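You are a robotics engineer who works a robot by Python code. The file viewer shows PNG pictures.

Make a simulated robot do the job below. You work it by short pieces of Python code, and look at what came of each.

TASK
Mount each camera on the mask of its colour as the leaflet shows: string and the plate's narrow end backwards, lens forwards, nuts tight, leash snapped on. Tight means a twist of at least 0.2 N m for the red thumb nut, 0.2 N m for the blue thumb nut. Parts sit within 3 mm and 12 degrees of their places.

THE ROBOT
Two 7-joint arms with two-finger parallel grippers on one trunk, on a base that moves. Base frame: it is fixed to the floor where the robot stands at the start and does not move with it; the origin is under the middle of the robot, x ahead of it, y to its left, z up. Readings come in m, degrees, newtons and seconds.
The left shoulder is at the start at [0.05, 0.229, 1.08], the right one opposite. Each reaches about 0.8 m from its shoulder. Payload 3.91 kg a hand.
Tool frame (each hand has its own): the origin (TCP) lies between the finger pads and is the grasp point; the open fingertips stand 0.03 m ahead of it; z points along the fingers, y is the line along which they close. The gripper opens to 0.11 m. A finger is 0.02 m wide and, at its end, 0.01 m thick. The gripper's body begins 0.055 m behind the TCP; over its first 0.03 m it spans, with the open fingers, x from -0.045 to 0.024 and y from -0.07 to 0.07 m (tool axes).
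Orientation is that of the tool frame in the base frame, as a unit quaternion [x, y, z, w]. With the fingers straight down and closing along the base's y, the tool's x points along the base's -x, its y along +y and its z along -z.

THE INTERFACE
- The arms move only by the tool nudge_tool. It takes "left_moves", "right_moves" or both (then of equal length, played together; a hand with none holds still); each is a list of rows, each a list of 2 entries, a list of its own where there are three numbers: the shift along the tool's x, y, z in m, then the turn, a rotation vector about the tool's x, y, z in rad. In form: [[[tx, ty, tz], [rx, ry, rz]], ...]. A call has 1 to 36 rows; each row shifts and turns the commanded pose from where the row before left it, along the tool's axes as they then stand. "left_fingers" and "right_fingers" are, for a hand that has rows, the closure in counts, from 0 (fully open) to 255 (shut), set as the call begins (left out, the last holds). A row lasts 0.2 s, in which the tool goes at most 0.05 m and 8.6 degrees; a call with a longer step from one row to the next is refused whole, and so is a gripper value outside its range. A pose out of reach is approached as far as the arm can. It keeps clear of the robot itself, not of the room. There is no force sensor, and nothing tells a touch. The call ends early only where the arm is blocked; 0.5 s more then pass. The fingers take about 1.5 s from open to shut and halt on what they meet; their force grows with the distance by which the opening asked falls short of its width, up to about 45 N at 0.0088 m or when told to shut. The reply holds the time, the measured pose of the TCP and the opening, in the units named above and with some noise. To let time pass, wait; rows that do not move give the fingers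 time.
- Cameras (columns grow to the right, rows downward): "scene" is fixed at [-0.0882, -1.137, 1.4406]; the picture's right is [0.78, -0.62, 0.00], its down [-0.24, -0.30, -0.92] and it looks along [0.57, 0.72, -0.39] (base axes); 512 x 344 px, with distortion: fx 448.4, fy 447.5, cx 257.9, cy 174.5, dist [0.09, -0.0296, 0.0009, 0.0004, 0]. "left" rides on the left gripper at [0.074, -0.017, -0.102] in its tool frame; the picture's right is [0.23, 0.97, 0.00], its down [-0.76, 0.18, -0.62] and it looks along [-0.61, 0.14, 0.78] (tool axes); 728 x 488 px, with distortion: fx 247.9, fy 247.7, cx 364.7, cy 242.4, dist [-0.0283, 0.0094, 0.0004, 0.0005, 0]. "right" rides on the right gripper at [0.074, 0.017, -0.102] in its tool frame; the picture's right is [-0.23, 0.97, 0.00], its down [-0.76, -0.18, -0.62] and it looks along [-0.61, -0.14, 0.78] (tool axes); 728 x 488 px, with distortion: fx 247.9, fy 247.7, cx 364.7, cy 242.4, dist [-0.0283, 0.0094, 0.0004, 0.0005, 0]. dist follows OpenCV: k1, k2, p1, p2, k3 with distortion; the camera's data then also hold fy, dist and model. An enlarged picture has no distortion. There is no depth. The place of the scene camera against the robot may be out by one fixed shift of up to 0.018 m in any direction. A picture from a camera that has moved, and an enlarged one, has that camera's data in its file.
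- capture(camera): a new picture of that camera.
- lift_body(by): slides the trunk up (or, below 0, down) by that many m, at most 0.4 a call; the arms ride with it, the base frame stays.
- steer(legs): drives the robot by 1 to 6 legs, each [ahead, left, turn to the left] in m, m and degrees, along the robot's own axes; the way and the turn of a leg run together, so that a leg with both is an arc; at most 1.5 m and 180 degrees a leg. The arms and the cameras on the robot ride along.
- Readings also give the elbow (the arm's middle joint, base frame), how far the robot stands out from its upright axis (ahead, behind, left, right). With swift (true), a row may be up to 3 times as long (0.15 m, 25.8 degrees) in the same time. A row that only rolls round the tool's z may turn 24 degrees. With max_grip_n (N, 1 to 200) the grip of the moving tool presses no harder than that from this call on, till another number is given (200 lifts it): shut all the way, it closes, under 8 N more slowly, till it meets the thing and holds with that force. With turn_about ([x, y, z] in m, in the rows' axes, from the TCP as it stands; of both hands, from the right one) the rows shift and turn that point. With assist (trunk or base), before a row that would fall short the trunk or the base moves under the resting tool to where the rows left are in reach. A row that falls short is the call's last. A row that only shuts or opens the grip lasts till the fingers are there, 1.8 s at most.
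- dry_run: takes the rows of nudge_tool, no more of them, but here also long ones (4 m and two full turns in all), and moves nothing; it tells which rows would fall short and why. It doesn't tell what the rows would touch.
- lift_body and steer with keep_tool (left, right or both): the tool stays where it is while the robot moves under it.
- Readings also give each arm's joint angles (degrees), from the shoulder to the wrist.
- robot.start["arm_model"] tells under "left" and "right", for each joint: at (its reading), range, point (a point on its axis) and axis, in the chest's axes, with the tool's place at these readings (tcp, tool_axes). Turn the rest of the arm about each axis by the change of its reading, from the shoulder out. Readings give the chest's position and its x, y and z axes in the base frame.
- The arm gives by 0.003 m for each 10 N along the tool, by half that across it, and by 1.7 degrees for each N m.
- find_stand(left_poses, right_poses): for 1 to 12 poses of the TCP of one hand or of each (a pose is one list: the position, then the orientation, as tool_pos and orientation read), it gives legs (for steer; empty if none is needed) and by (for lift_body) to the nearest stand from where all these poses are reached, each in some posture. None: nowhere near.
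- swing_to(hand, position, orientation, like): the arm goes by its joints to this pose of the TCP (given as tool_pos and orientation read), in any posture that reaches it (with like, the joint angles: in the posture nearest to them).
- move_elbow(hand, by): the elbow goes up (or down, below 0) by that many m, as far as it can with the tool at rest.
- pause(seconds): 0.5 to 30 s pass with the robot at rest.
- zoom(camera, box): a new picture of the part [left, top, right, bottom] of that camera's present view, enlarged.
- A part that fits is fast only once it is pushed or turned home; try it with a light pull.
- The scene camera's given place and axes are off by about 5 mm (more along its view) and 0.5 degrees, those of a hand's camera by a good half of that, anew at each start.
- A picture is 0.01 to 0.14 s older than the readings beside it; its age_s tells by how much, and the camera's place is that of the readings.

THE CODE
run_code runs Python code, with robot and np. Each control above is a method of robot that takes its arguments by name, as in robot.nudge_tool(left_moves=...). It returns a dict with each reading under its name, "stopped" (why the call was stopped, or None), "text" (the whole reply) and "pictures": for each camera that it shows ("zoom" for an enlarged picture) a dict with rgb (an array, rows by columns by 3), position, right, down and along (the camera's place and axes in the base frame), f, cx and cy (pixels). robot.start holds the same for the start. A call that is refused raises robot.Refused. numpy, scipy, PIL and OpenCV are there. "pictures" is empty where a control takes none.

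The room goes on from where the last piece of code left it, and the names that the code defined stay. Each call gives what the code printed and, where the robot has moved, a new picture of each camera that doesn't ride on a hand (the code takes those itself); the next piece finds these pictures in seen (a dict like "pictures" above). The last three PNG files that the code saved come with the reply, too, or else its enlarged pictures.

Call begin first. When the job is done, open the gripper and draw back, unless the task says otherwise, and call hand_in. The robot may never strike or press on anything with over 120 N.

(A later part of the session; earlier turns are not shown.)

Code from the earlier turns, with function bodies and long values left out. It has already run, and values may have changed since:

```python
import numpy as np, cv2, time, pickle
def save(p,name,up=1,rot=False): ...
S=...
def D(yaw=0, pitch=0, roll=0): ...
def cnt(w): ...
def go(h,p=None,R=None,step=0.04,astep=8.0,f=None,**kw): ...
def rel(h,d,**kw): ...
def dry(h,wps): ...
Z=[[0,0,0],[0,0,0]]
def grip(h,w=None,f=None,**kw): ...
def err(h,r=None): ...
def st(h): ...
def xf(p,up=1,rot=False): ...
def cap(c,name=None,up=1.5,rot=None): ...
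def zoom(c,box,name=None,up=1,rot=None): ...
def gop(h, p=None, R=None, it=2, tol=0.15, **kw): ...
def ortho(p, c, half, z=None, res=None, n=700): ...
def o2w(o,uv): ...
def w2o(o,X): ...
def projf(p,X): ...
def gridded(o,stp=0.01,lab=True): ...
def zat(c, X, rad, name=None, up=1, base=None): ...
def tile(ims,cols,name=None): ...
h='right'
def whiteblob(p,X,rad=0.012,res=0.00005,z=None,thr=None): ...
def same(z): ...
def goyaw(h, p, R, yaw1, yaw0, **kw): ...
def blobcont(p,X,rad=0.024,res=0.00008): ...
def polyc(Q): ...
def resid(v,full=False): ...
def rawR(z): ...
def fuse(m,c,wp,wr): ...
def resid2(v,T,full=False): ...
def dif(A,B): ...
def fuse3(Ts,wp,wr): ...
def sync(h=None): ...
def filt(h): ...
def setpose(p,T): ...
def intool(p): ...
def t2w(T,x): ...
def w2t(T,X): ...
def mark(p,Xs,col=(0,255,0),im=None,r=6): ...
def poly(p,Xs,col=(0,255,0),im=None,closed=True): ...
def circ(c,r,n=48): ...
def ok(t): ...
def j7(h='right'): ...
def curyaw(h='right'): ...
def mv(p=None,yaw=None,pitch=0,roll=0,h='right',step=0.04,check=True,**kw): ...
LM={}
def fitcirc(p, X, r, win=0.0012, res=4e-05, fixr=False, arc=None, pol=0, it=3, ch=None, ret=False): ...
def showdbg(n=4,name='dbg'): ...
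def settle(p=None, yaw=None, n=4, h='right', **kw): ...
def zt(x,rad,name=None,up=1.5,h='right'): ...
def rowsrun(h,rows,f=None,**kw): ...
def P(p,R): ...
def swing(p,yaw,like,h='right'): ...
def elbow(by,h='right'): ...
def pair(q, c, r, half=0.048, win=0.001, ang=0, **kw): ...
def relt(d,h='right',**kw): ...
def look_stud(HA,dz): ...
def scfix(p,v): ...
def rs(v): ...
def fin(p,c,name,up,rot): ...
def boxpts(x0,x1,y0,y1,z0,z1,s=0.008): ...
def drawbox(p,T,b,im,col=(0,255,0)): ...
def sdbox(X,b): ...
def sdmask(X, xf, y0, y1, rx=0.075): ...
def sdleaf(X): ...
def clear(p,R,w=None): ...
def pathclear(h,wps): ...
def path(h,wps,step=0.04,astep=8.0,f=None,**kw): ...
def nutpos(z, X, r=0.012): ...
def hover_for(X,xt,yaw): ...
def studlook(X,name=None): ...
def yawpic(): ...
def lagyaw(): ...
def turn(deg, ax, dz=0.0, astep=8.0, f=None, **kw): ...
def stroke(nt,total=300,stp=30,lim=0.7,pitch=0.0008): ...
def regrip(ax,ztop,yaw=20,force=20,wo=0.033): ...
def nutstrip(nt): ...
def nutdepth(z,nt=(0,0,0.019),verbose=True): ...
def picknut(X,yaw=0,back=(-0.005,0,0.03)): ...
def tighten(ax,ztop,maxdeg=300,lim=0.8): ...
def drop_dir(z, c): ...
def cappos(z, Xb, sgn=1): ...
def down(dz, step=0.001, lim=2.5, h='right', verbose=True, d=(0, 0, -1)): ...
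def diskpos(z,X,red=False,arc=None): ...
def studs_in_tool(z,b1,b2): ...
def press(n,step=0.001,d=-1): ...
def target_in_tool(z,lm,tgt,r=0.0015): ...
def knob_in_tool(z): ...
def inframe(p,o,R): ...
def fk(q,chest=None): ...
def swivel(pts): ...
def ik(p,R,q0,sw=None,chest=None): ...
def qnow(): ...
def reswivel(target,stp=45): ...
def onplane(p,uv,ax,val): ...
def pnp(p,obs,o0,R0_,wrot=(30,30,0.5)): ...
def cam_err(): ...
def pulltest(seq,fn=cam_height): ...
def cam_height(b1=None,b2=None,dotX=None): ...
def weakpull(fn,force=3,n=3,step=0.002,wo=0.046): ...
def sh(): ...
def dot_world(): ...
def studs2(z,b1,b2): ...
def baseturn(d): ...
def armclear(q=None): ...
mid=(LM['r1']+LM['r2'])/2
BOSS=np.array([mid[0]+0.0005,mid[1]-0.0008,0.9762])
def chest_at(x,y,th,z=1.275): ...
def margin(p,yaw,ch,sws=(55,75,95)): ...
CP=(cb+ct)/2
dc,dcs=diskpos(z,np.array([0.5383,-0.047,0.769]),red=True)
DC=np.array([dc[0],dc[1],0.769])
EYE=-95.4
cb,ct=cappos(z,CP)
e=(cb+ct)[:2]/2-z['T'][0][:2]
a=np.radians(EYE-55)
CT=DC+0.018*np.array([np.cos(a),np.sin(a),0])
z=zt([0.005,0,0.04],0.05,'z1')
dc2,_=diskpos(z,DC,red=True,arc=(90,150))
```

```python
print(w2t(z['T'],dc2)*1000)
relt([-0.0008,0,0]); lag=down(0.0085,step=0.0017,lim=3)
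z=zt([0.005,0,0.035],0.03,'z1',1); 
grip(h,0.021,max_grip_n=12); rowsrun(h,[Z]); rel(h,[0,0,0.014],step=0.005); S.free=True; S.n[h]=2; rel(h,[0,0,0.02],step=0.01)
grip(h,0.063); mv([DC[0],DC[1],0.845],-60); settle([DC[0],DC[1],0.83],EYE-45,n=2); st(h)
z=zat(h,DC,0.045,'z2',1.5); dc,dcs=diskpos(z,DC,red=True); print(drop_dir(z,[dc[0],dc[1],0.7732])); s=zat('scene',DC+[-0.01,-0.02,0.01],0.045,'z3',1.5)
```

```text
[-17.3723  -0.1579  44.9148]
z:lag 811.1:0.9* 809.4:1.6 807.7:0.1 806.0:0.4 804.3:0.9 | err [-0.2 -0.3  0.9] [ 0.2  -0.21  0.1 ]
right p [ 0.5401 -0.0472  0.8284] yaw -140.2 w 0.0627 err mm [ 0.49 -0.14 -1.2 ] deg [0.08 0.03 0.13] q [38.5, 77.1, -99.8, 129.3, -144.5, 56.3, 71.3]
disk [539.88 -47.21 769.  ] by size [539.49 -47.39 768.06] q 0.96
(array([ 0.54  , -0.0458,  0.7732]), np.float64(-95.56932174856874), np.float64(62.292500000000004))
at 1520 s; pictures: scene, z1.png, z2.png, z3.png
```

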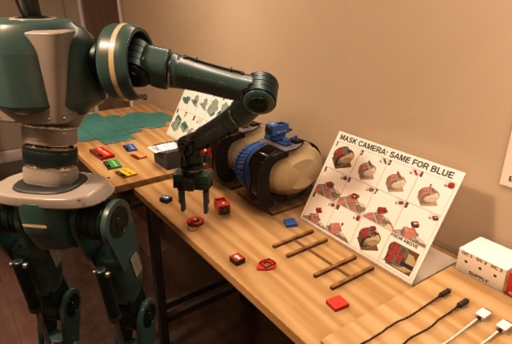

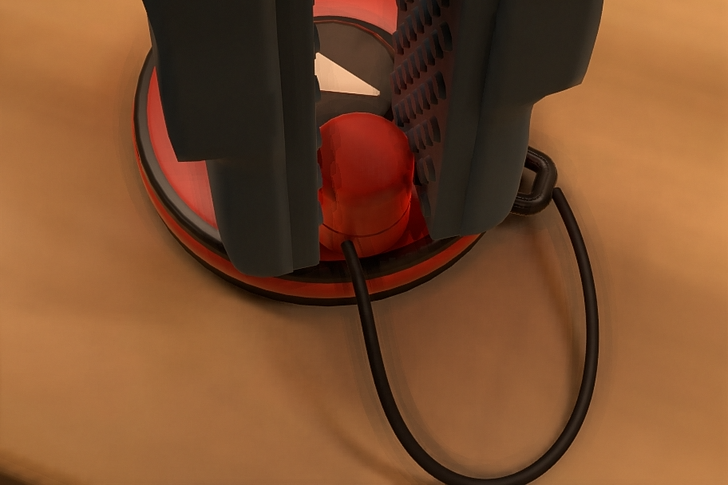

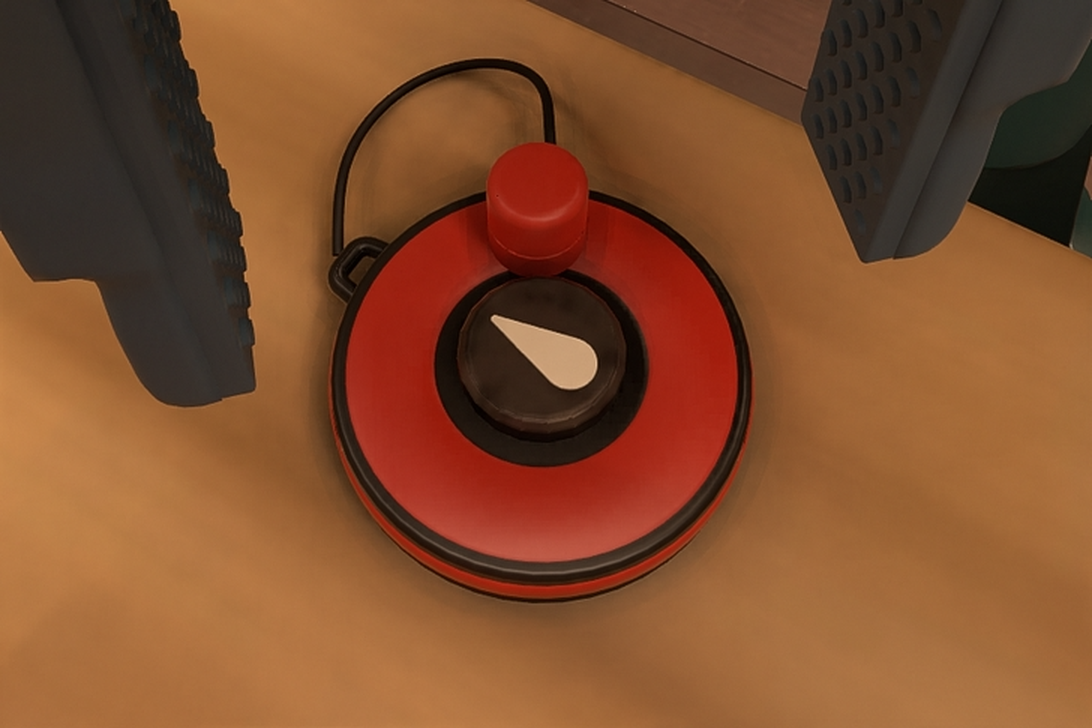

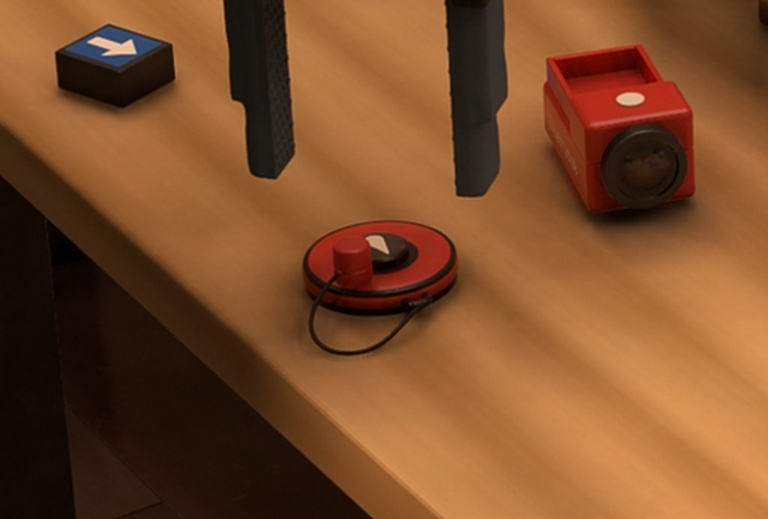

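```python
DC=np.array([0.5396,-0.0472,0.769]); yd=-95.5-45
print(dry(h,[(np.array([DC[0],DC[1],0.792]),D(yd)),(np.array([DC[0],DC[1],0.84]),D(yd)),(np.array([0.60,0.03,0.93]),D(-120)),(np.array([0.66,0.10,1.04]),D(-95)),(np.array([0.882,0.173,1.04]),D(-48.3)),(np.array([0.87,0.173,1.0]),D(-48.3))]))
mv([DC[0],DC[1],0.812],yd); lag=down(0.0198,step=0.0033,lim=2.6)
print(grip(h,0.0,max_grip_n=20)); rowsrun(h,[Z,Z]); st(h)
rel(h,[0,0,0.012],step=0.003); S.free=True; S.n[h]=2; rel(h,[0,0,0.03],step=0.006)
z=zt([0,0,0.025],0.04,'z1'); q=intool(z); a,b=diskpos(q,[0,0,0.0232],red=True); print(drop_dir(q,[b[0],b[1],b[2]-0.0042])); showdbg(2)
```

```text
every row is in reach
z:lag 809.0:0.1 805.7:0.4 802.4:0.2 799.1:0.4 795.8:0.7 792.5:1.7 | err [-1.4 -0.2  1.7] [ 0.02 -0.04 -0.07]
0.0517
right p [ 0.5381 -0.0474  0.7942] yaw -140.6 w 0.0517 err mm [-1.44 -0.26  1.74] deg [ 0.02 -0.04 -0.07] q [35.2, 72.4, -100.3, 122.5, -147.7, 53.1, 73.4]
disk [ 0.9   0.16 23.2 ] by size [ 0.36  0.02 24.17] q 0.96
(array([ 0.0013, -0.001 ,  0.02  ]), np.float64(134.84619742974772), np.float64(63.145))
at 1528 s; pictures: scene, z1.png, dbg.png
```

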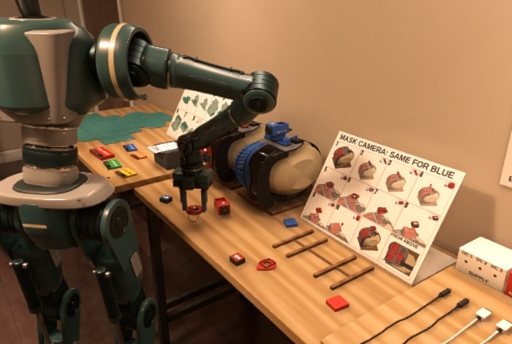

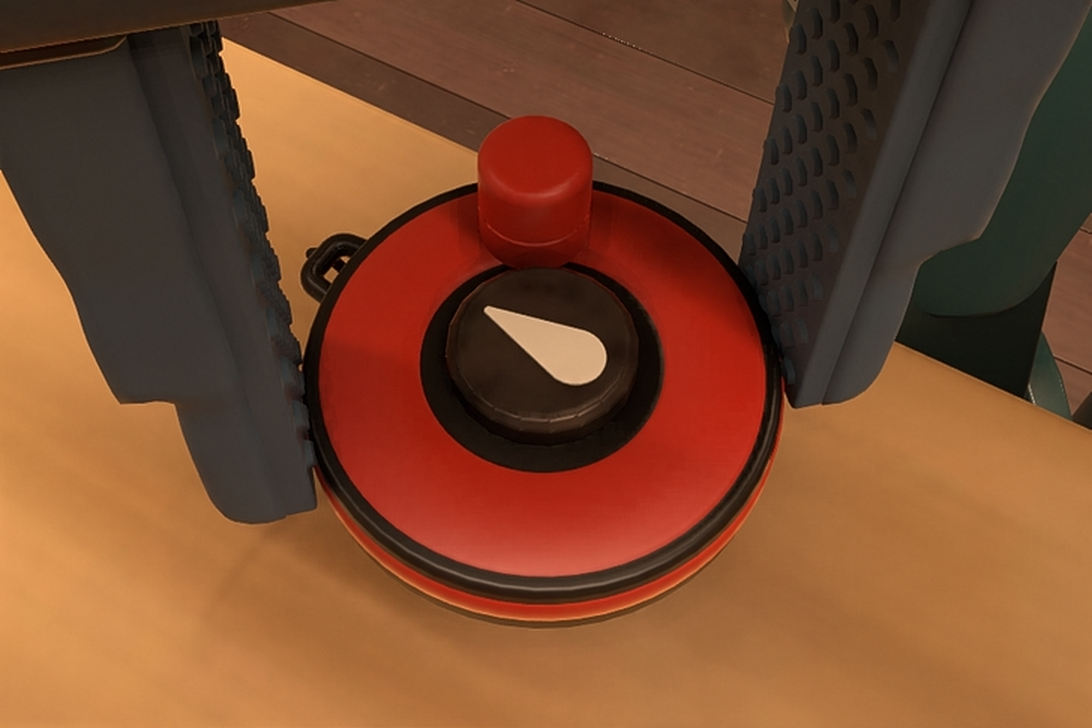

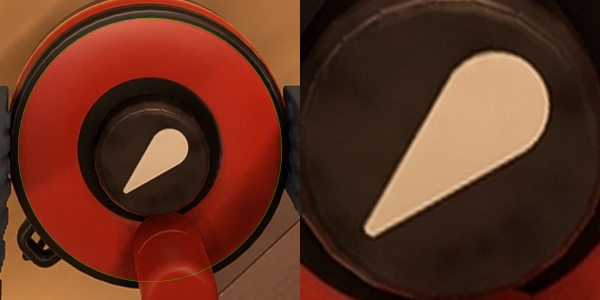

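```python
DT=np.array([0.0004,0.0,0.0241]); yp=-48.3
path(h,[(np.array([0.57,-0.01,0.89]),D(-132)),(np.array([0.62,0.05,0.98]),D(-115)),(np.array([0.68,0.11,1.07]),D(-95))],step=0.012,astep=4); S.yaw=-95
print(armclear(),swivel(fk(qnow())[2])); st(h)
path(h,[(np.array([0.78,0.15,1.08]),D(-70)),(np.array([BOSS[0]+0.014,BOSS[1]-0.002,1.07]),D(yp))],step=0.012,astep=4); S.yaw=yp
print(armclear(),swivel(fk(qnow())[2])); st(h)
z=zt([0,0,0.04],0.06,'z1'); s=zat('scene',BOSS+[0.01,0,0.03],0.06,'z2',2)
```

```text
0.175 95.69711446731475
right p [0.6796 0.1101 1.0718] yaw -95.3 w 0.0517 err mm [-0.3   0.08  1.35] deg [-0.12  0.01 -0.2 ] q [77.7, 63.7, -76.8, 117.0, -93.8, 94.4, 7.8]
0.158 98.41775824087941
right p [0.8843 0.171  1.0703] yaw -48.4 w 0.0517 err mm [-0.39 -0.24  0.24] deg [ 0.   -0.   -0.09] q [83.8, 39.7, -79.0, 54.6, -97.9, 93.0, -77.4]
at 1538 s; pictures: scene, z1.png, z2.png
```

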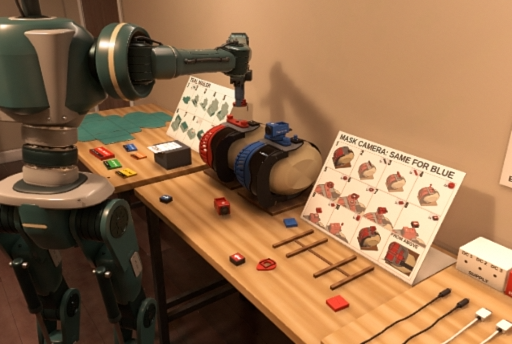

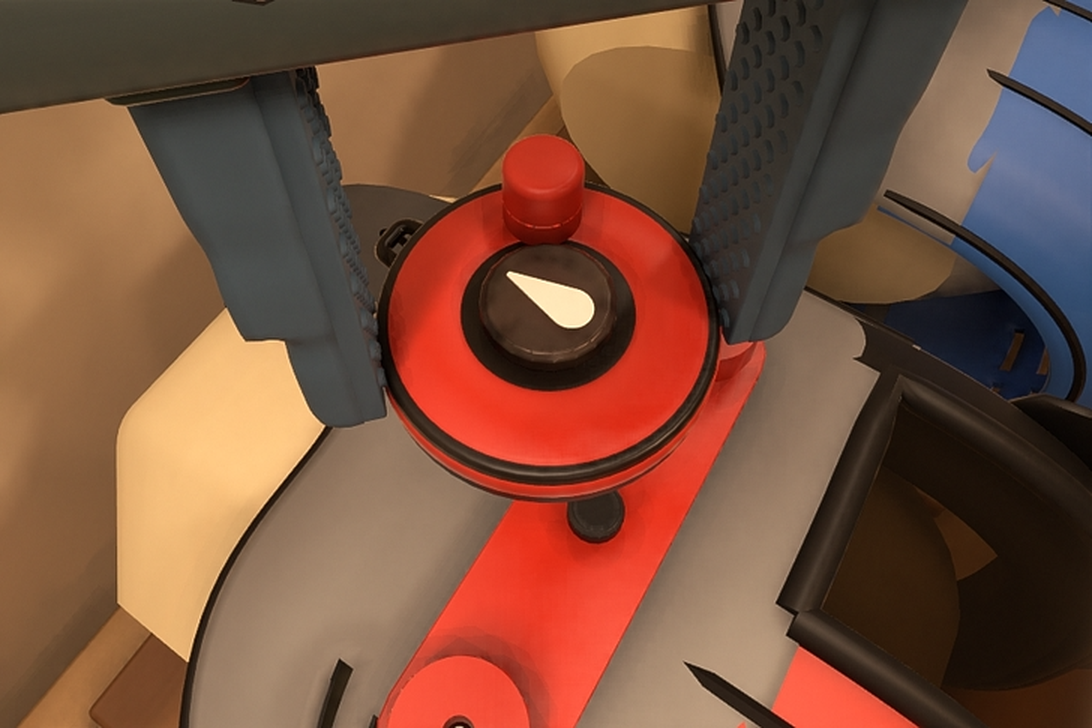

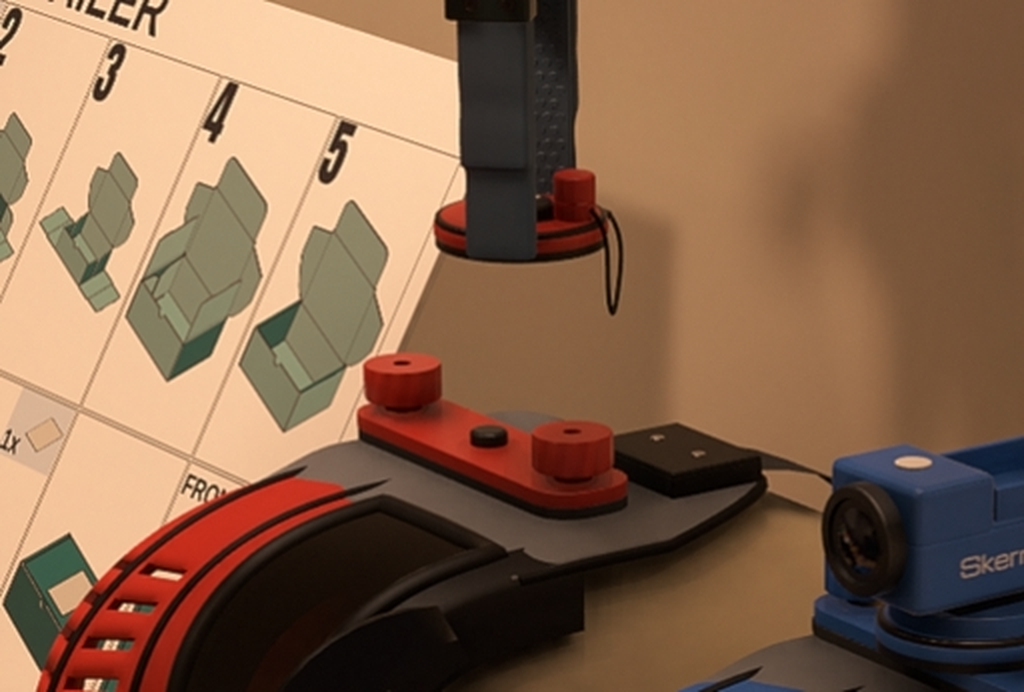

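```python
pd=hover_for(BOSS,[DT[0],DT[1],0.0331],yp); print(pd)
path(h,[(pd+[0.014,-0.002,0.024],D(yp))],step=0.006); path(h,[(pd+[0.005,-0.001,0.016],D(yp)),(pd+[0,0,0.011],D(yp))],step=0.003)
S.n[h]=3
for dz in (0.009,0.011,0.009,0.008): go(h,pd+[0,0,dz],D(yp))
z=zt([0.015,0.01,0.03],0.055,'z1'); x=target_in_tool(z,LM['r1'],BOSS); a,b=diskpos(intool(z),DT,red=True); st(h)
s=zat('scene',BOSS+[0.01,0,0.01],0.04,'z2',2)
```

```text
[0.8711 0.173  1.0093]
off [-0.21  0.01  0.  ] q 1.00 target in tool [ 0.49 -0.43 40.92]
disk [ 0.51  0.01 24.1 ] by size [ 0.44 -0.01 24.21] q 0.97
right p [0.8712 0.1739 1.0159] yaw -48.4 w 0.0517 err mm [ 0.13  0.77 -1.2 ] deg [ 0.  -0.  -0.1] q [78.3, 40.5, -79.8, 57.8, -98.8, 87.4, -74.8]
at 1544 s; pictures: scene, z1.png, z2.png
```

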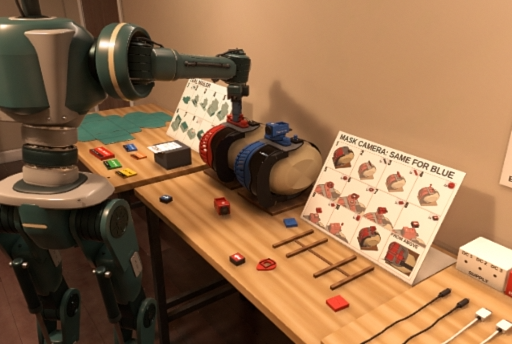

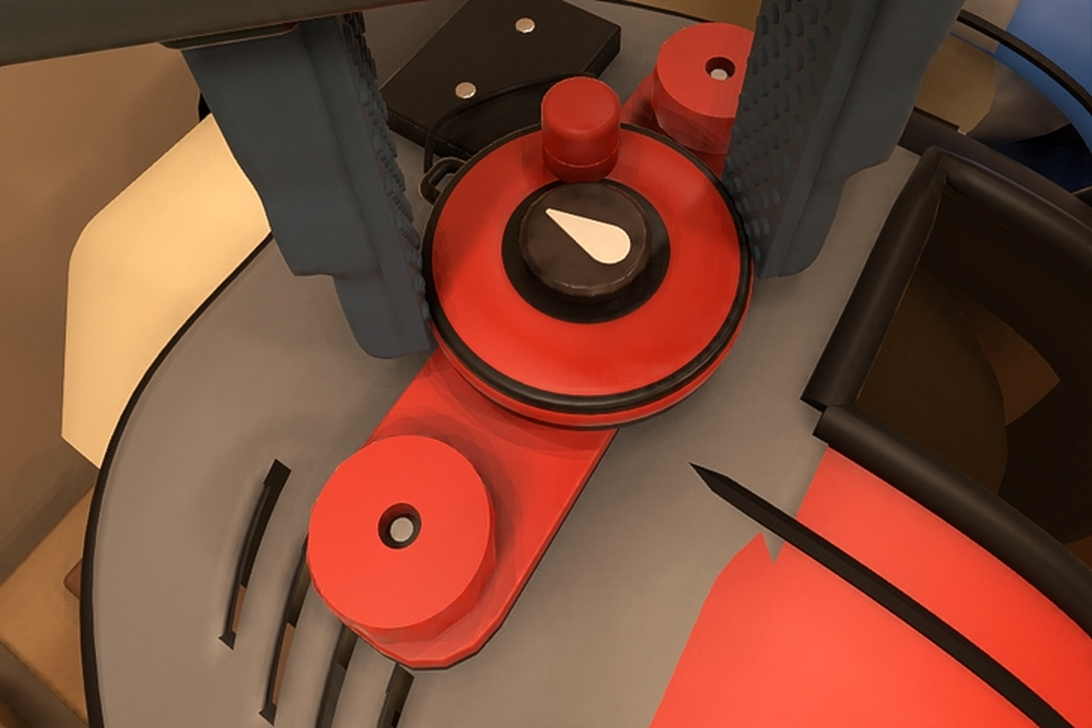

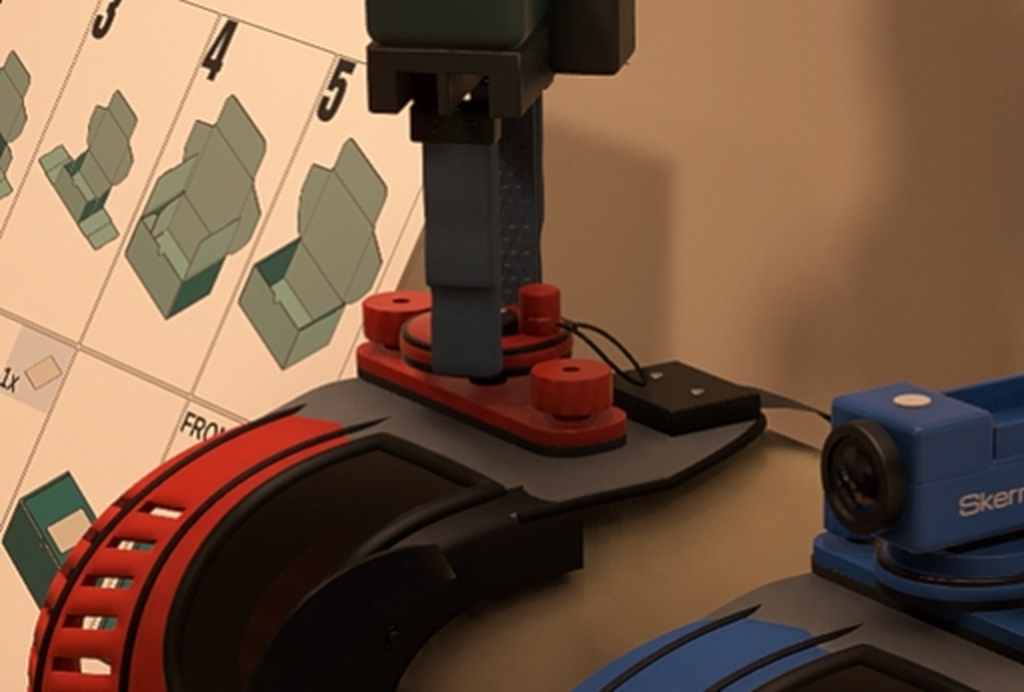

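```python
def studsM(z,b1,b2,guess=None):
    q=intool(z); x1=w2t(z['T'],b1); x2=w2t(z['T'],b2); x2[2]=x1[2]; R_=[]
    for x in (x1,x2):
        best=None
        for d in ([0,0],[0.0007,0],[-0.0007,0],[0,0.0007],[0,-0.0007]):
            a=fitcirc(q,x+[d[0],d[1],0],0.0015,win=0.0009,pol=-1,fixr=True)
            if best is None or a[2]>best[2]+0.02: best=a
            if a[2]>0.93: break
        R_.append(fitcirc(q,best[0],0.0015,win=0.0004,pol=-1))
    A,B=R_[0][0],R_[1][0]; o_=q['position']; s=0.096/np.linalg.norm(A-B); M=o_+((A+B)/2-o_)*s
    return M,min(R_[0][2],R_[1][2]),np.degrees(np.arctan2(*(A-B)[[1,0]]))
def hs_disc():
    z=zt([0.005,0.0,0.025],0.05); M,qq,an=studsM(z,LM['r1'],LM['r2']); q=intool(z)
    a=fitcirc(q,DT,0.0245,win=0.0025,pol=-1,ch=[1,-.5,-.5]); a=fitcirc(q,a[0],0.0245,win=0.0006,pol=-1,ch=[1,-.5,-.5])
    return np.array([*(M*1000),qq,a[0][0]*1000,a[0][1]*1000,a[1]*1000])
S.free=False; relt([0.0001,-0.0003,0]); print(hs_disc().round(2))
pulltest([-2,-2,-1,-1,-1,-1,-1,-1,-1,-1,-1],hs_disc)
```

```text
[ 1.21 -0.15 28.27  1.    0.48  0.05 24.54]
cmd 1015.1 read 1015.6 lag 0.5 [ 2.17  0.07 26.78  1.    0.5   0.06 24.53]
cmd 1013.1 read 1014.6 lag 1.5 [ 1.71 -0.05 24.36  1.    0.47  0.03 24.54]
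cmd 1012.1 read 1013.5 lag 1.4 [ 1.7  -0.01 23.27  1.    0.49  0.03 24.53]
cmd 1011.1 read 1013.5 lag 2.4 [ 1.65 -0.   23.21  1.    0.47  0.03 24.54]
cmd 1010.1 read 1010.4 lag 0.3 [ 1.66 -0.01 22.09  0.94  0.49  0.06 24.53]
cmd 1009.1 read 1010.0 lag 0.9 [ 1.66 -0.09 20.94  0.93  0.47  0.03 24.54]
cmd 1008.1 read 1009.0 lag 0.9 [ 1.66 -0.13 20.05  1.    0.5   0.05 24.54]
cmd 1007.1 read 1009.1 lag 2.0 [ 1.46  0.1  20.22  1.    0.47  0.04 24.54]
cmd 1006.1 read 1009.1 lag 3.0 [ 1.47  0.1  20.21  0.98  0.49  0.04 24.54]
cmd 1005.1 read 1009.1 lag 4.0 [ 1.49  0.1  20.2   0.99  0.5   0.04 24.54]
cmd 1004.1 read 1009.1 lag 5.0 [ 1.49  0.09 20.2   1.    0.5   0.04 24.54]
at 1550 s; pictures: scene, 3933_zoom.png, 3936_zoom.png, 3939_zoom.png
```

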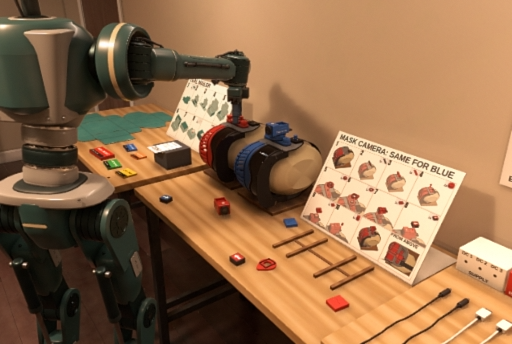

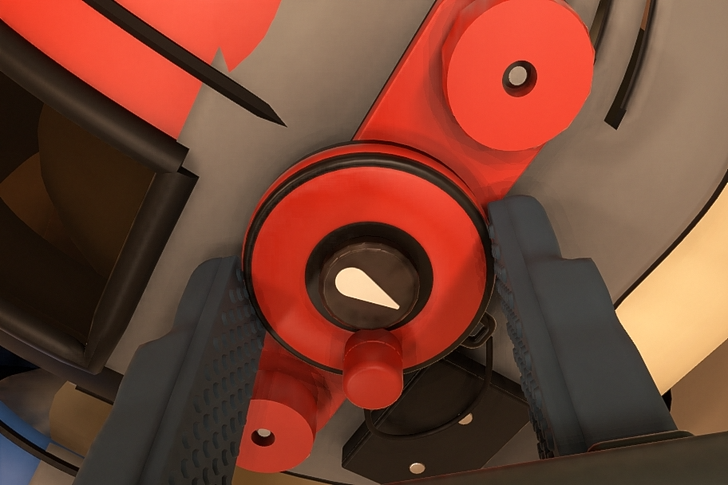

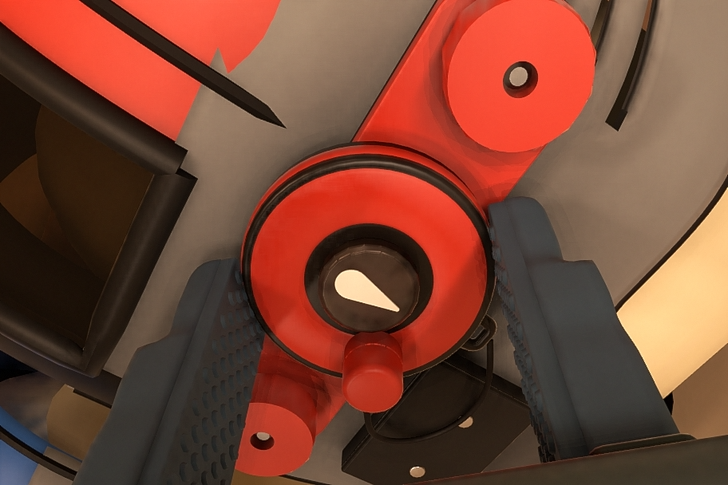

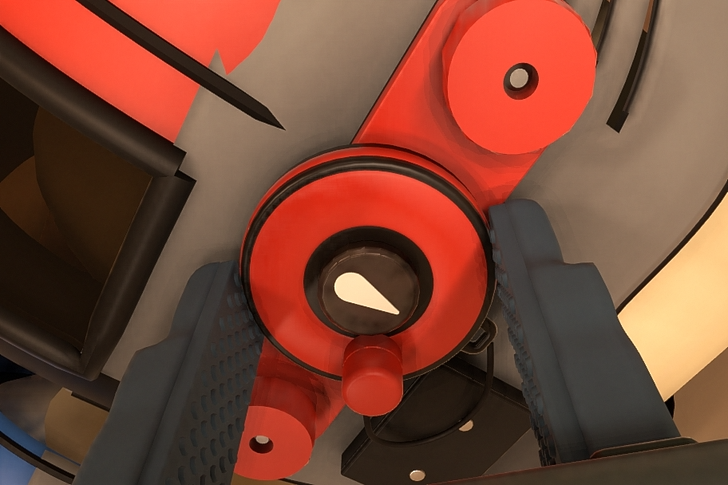

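```python
pulltest([2,2,1,1,0.7,0.7],hs_disc)
```

```text
cmd 1006.1 read 1009.1 lag 3.0 [ 1.47  0.09 20.19  1.    0.46  0.04 24.55]
cmd 1008.1 read 1009.1 lag 1.0 [ 1.46  0.08 20.26  1.    0.47  0.04 24.54]
cmd 1009.1 read 1009.1 lag -0.0 [ 1.46  0.09 20.27  1.    0.47  0.05 24.54]
cmd 1010.1 read 1009.1 lag -1.0 [ 1.47  0.09 20.25  0.98  0.47  0.05 24.54]
cmd 1010.8 read 1009.1 lag -1.7 [ 1.5   0.07 20.22  0.99  0.49  0.04 24.53]
cmd 1011.5 read 1009.1 lag -2.4 [ 1.54  0.09 20.19  0.99  0.49  0.05 24.54]
at 1552 s; pictures: scene, 3952_zoom.png, 3955_zoom.png, 3958_zoom.png
```

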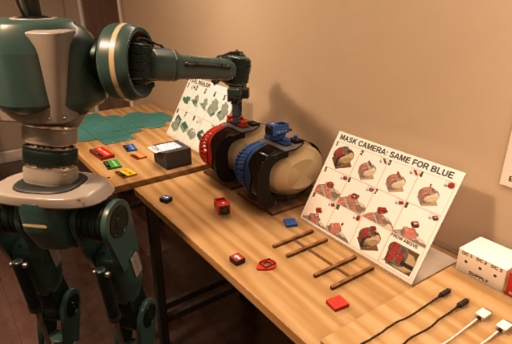

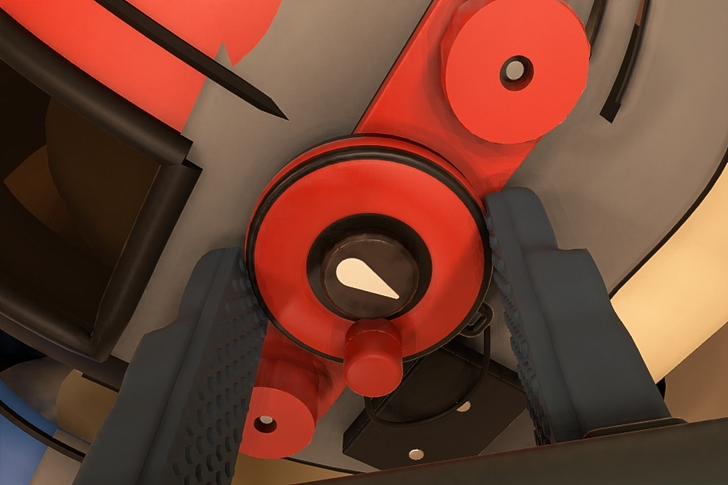

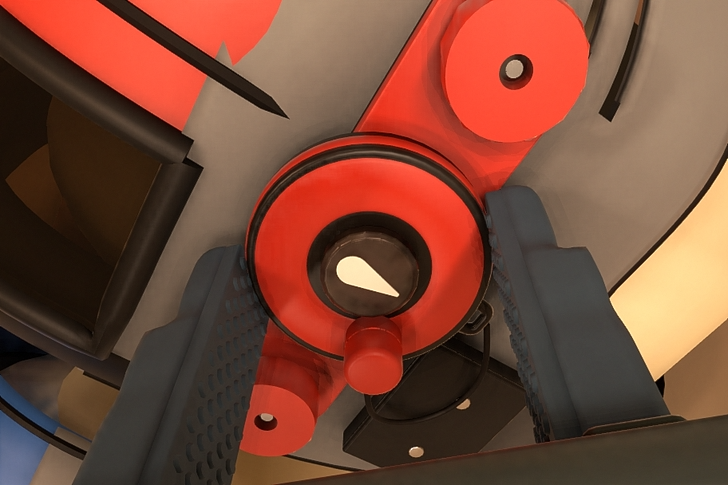

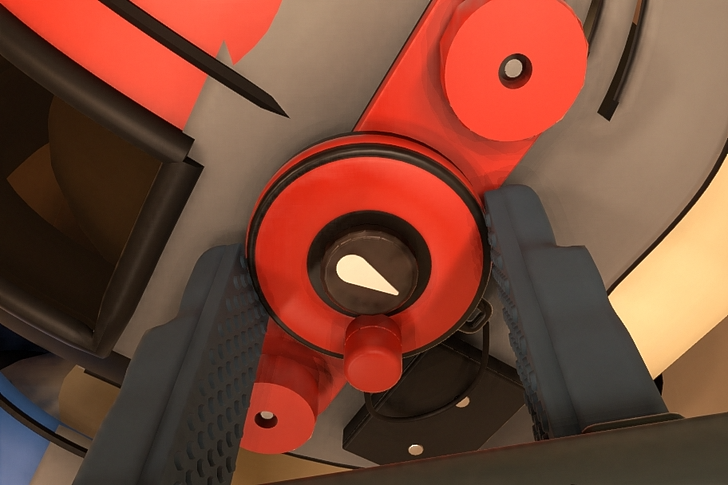

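```python
rel(h,[0,0,-0.003]); grip(h,0.062); rel(h,[0,0,0.02],step=0.006); S.free=True; S.n[h]=2; rel(h,[0,0,0.015])
grip(h,0.024)
CR=BOSS+0.018*np.array([np.cos(np.radians(-58)),np.sin(np.radians(-58)),0]); CR[2]=0.9853
settle([CR[0],CR[1],1.047],-58,n=2); st(h)
z=zt([0,0,0.055],0.045,'z1'); cb,ct=cappos(z,CR)
o=ortho(z,[0.895,0.155,0.9769],(0.045,0.055),n=900); save(gridded(o),'o.png')
s=zat('scene',BOSS+[0.02,-0.01,0.01],0.04,'z2',2)
```

```text
right p [0.8811 0.1593 1.0463] yaw -58.0 w 0.0235 err mm [ 0.58  0.95 -0.52] deg [0.04 0.08 0.  ] q [80.7, 42.5, -78.7, 58.0, -98.3, 90.6, -67.0]
cap bottom [880.62 157.69 985.3 ] q 0.96 top [880.57 157.8  998.2 ] q 0.91
at 1560 s; pictures: scene, z1.png, o.png, z2.png
```

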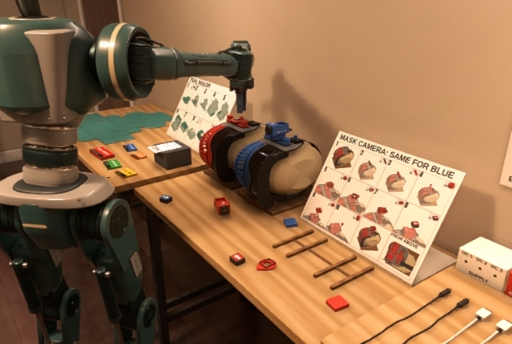

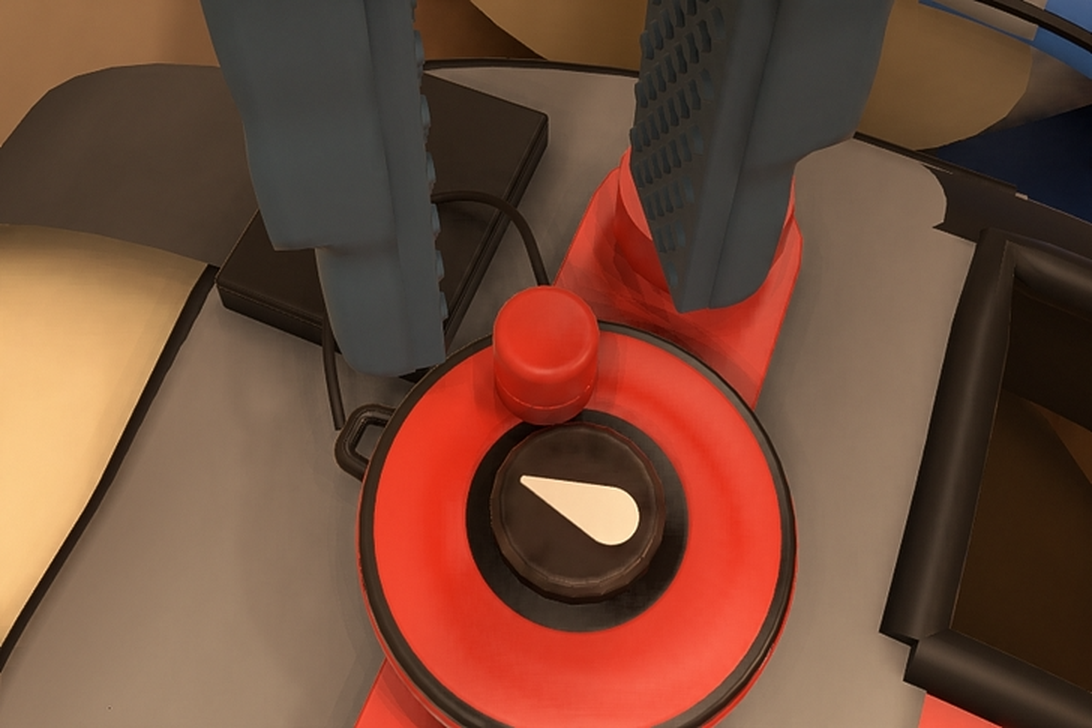

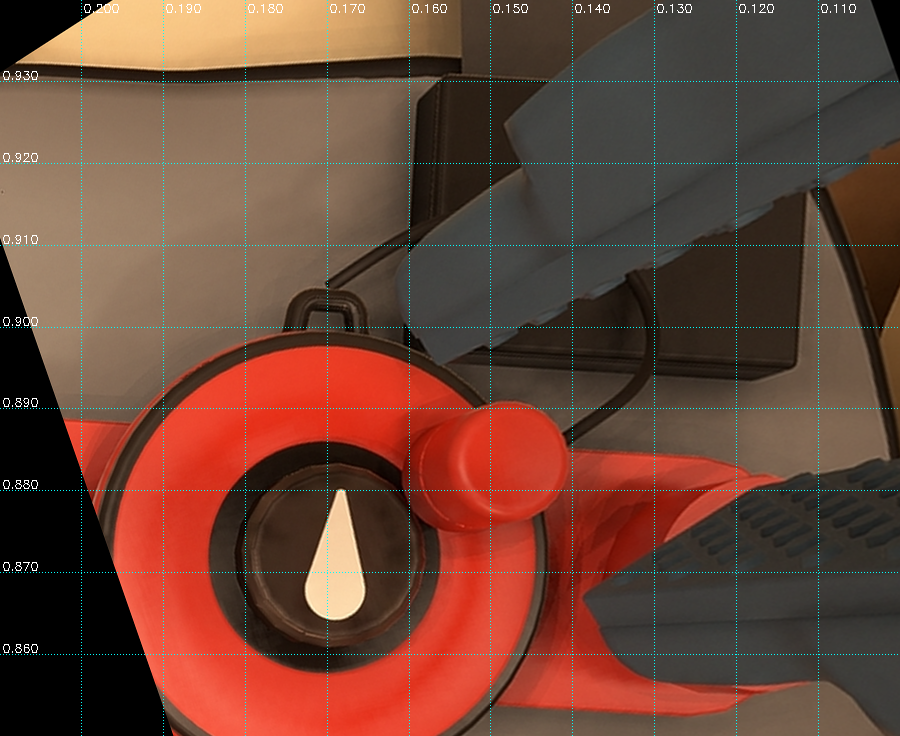

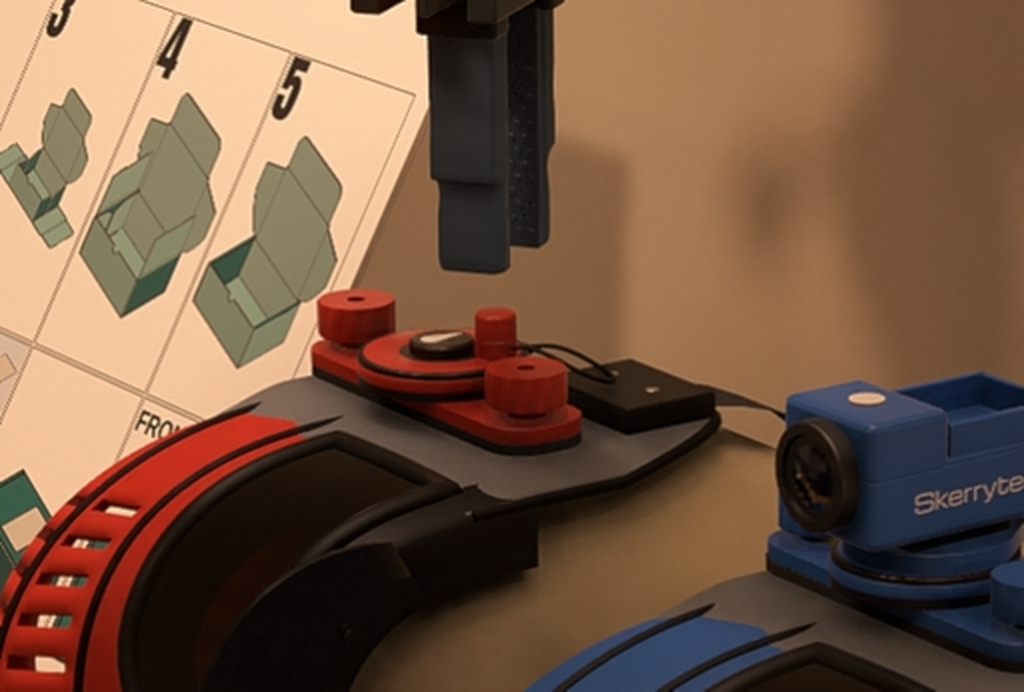

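```python
CR=(cb+ct)/2; CR[2]=0.9853; e=CR[:2]-z['T'][0][:2]; print(e)
p=S.cmd[h][0]+[e[0]*0.7,e[1]*0.7,0]; mv([p[0],p[1],1.036],-58); lag=down(0.0147,step=0.00294,lim=2.8)
print(grip(h,0.0,max_grip_n=12)); rowsrun(h,[Z,Z]); st(h)
rel(h,[0,0,0.008],step=0.003); S.free=True; S.n[h]=2
z=zt([0,0,0.03],0.025); tb,tt=cappos(intool(z),[0,0,0.036],-1)
PKR=np.array([0.9142,0.1336,0.9769])
mv([0.897,0.142,1.030],-45,step=0.005); mv([PKR[0],PKR[1],1.026],-30,step=0.005); mv([PKR[0],PKR[1],1.019],-30,step=0.003)
z=zt([0,0,0.04],0.04,'z1'); s=zat('scene',PKR+[0,0.01,0.01],0.035,'z2',2)
```

```text
[-0.0005 -0.0006]
z:lag 1032.9:-0.6 1029.9:1.2 1027.0:0.2 1024.0:1.2 1021.1:1.1 | err [0.7 0.4 1.1] [0.12 0.04 0.  ]
0.0123
right p [0.8809 0.1584 1.0219] yaw -58.0 w 0.0122 err mm [0.6  0.52 0.8 ] deg [0.12 0.04 0.  ] q [78.4, 42.1, -79.1, 57.3, -98.8, 87.9, -67.3]
cap bottom [-0.04  0.05 36.  ] q 0.63 top [ 0.18  0.15 23.1 ] q 0.77
at 1570 s; pictures: scene, z1.png, z2.png
```

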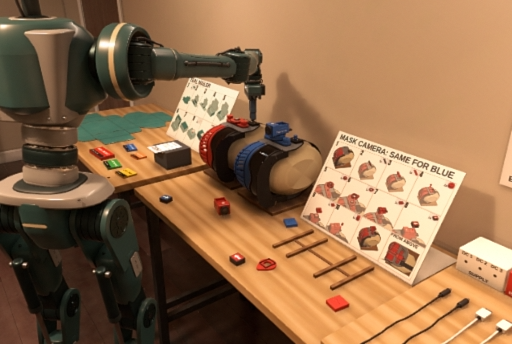

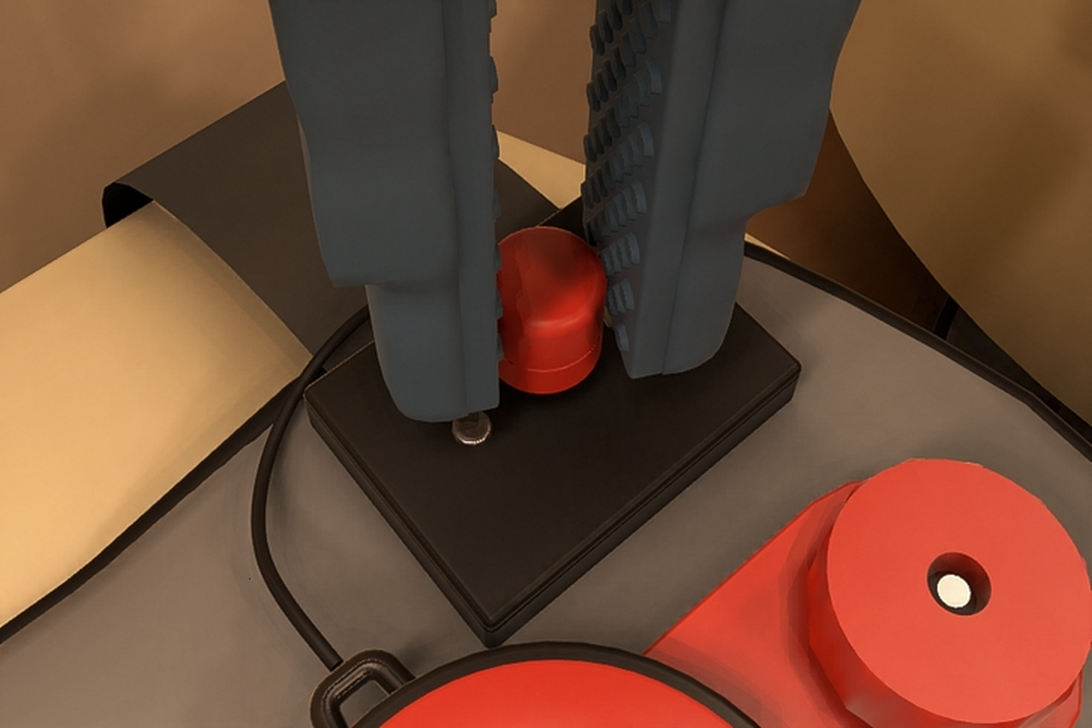

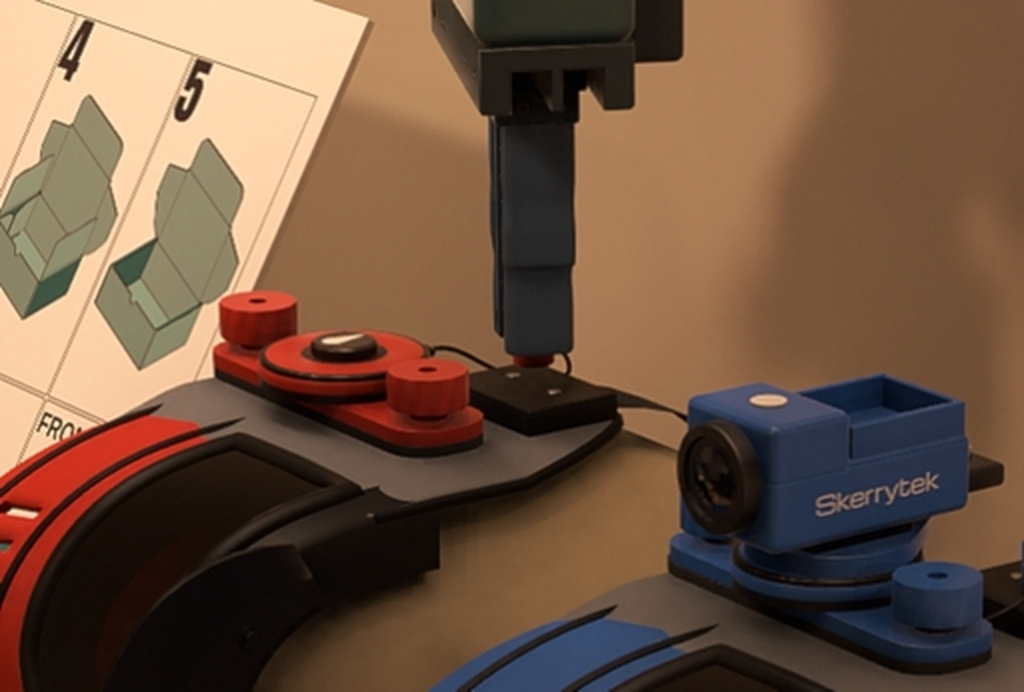

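```python
lag=down(0.008,step=0.001,lim=2.2)
z=zt([0,0,0.04],0.03,'z1',1)
grip(h,0.021,max_grip_n=12); rowsrun(h,[Z]); rel(h,[0,0,0.014],step=0.005); S.free=True; S.n[h]=2; rel(h,[0,0,0.015],step=0.01)
grip(h,0.05); z=zt([0.01,0,0.06],0.05,'z2'); cb,ct=cappos(z,PKR); s=zat('scene',PKR+[0,0.01,0.01],0.035,'z3',1.5)
```

```text
z:lag 1018.0:-0.9 1017.0:-1.2 1016.0:-0.5* 1015.0:-0.3 1014.0:0.6* 1013.0:0.5 1012.0:1.2* 1011.0:2.1* | err [ 0.8 -0.3  2.1] [-0.14 -0.15 -0.01]
cap bottom [913.85 133.82 976.9 ] q 1.00 top [913.71 133.97 989.8 ] q 1.00
at 1577 s; pictures: scene, z1.png, z2.png, z3.png
```

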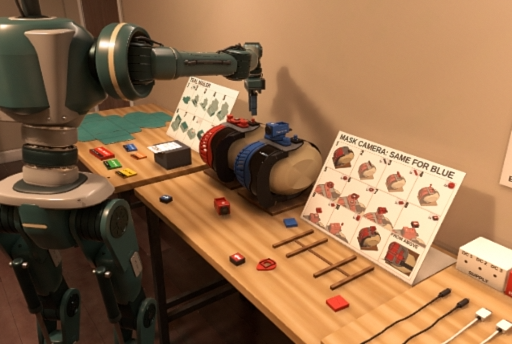

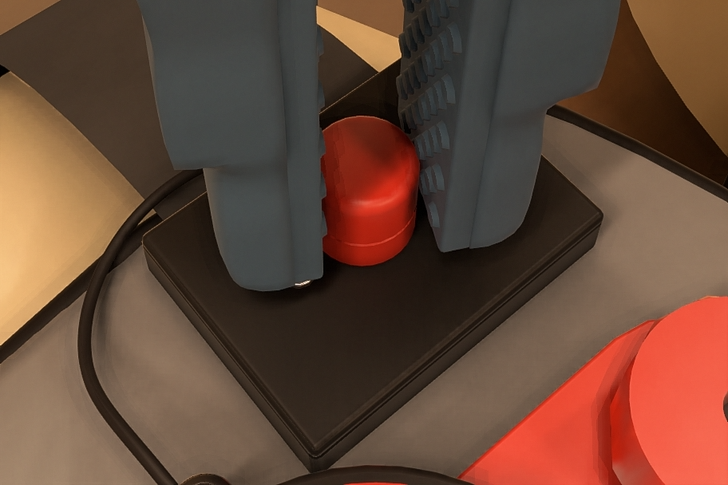

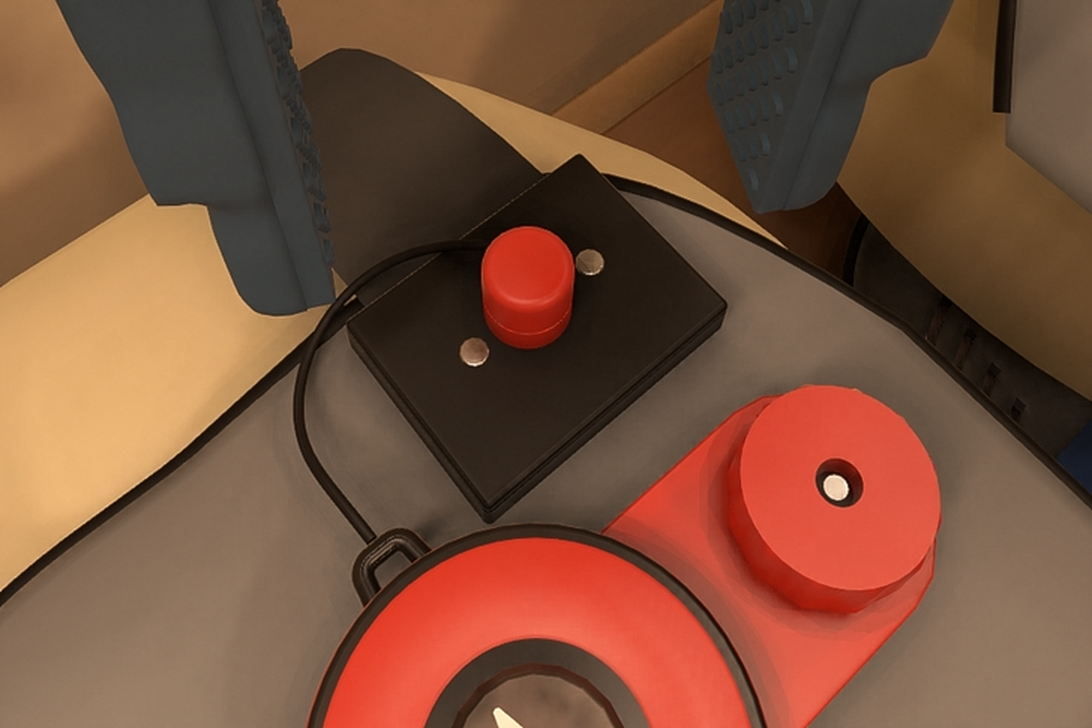

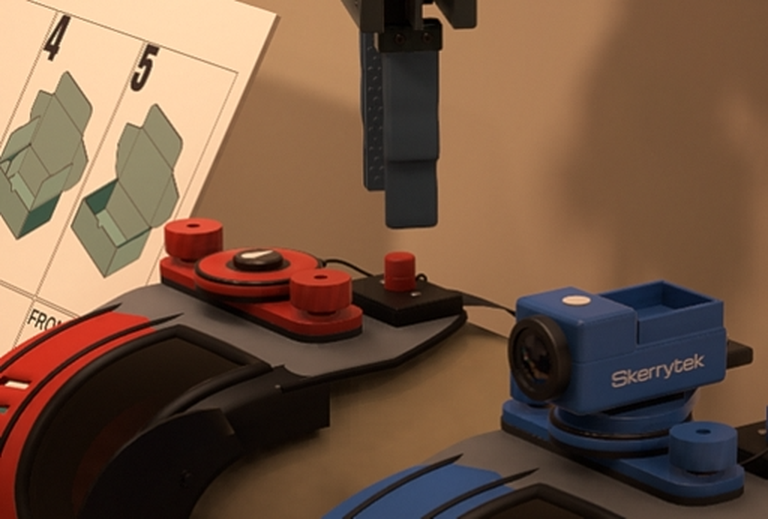

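```python
PKR=(cb+ct)/2; PKR[2]=0.9769
grip(h,0.062); mv([BOSS[0],BOSS[1],1.04],-93.4); settle([BOSS[0],BOSS[1],1.035],-93.4,n=2)
z=zt([0.005,0,0.045],0.06,'z1'); M,qq,an=studsM(z,LM['r1'],LM['r2']); q=intool(z); a,b=diskpos(q,M+[0,0,0.0039],red=True); print(M*1000,qq,an)
dd=z['T'][1]@(a-M); print('disc - mid',dd*1000, drop_dir(z,t2w(z['T'],a)+[0,0,0.0042]))
PLR=mid+[dd[0],dd[1],0]; PLR[2]=0.991; print(PLR)
mv([0.84,0.15,1.09],-93); mv([0.70,-0.05,1.10],-93); print(armclear(),swivel(fk(qnow())[2])); st(h)
print(dry(h,[(np.array([0.66,-0.25,1.0]),D(-93)),(np.array([0.567,-0.366,0.85]),D(-93)),(np.array([0.567,-0.366,0.79]),D(-93))]))
```

```text
disk [ 0.17  0.37 49.6 ] by size [ 0.23  0.39 49.47] q 1.00
[ 0.9726 -0.2605 45.7044] 1.0 -0.22616084648363402
disc - mid [ 0.5882 -0.8469 -3.8988] (array([0.8698, 0.1731, 0.9887]), np.float64(-3.6634048740949217), np.float64(62.7875))
[0.8709 0.1733 0.991 ]
0.219 90.56221047054845
right p [ 0.6996 -0.051   1.1006] yaw -92.9 w 0.0622 err mm [-0.33 -0.83  0.5 ] deg [ 0.34 -0.08  0.07] q [76.8, 95.9, -73.3, 124.9, -86.7, 91.8, -17.6]
every row is in reach
at 1584 s; pictures: scene, z1.png
```

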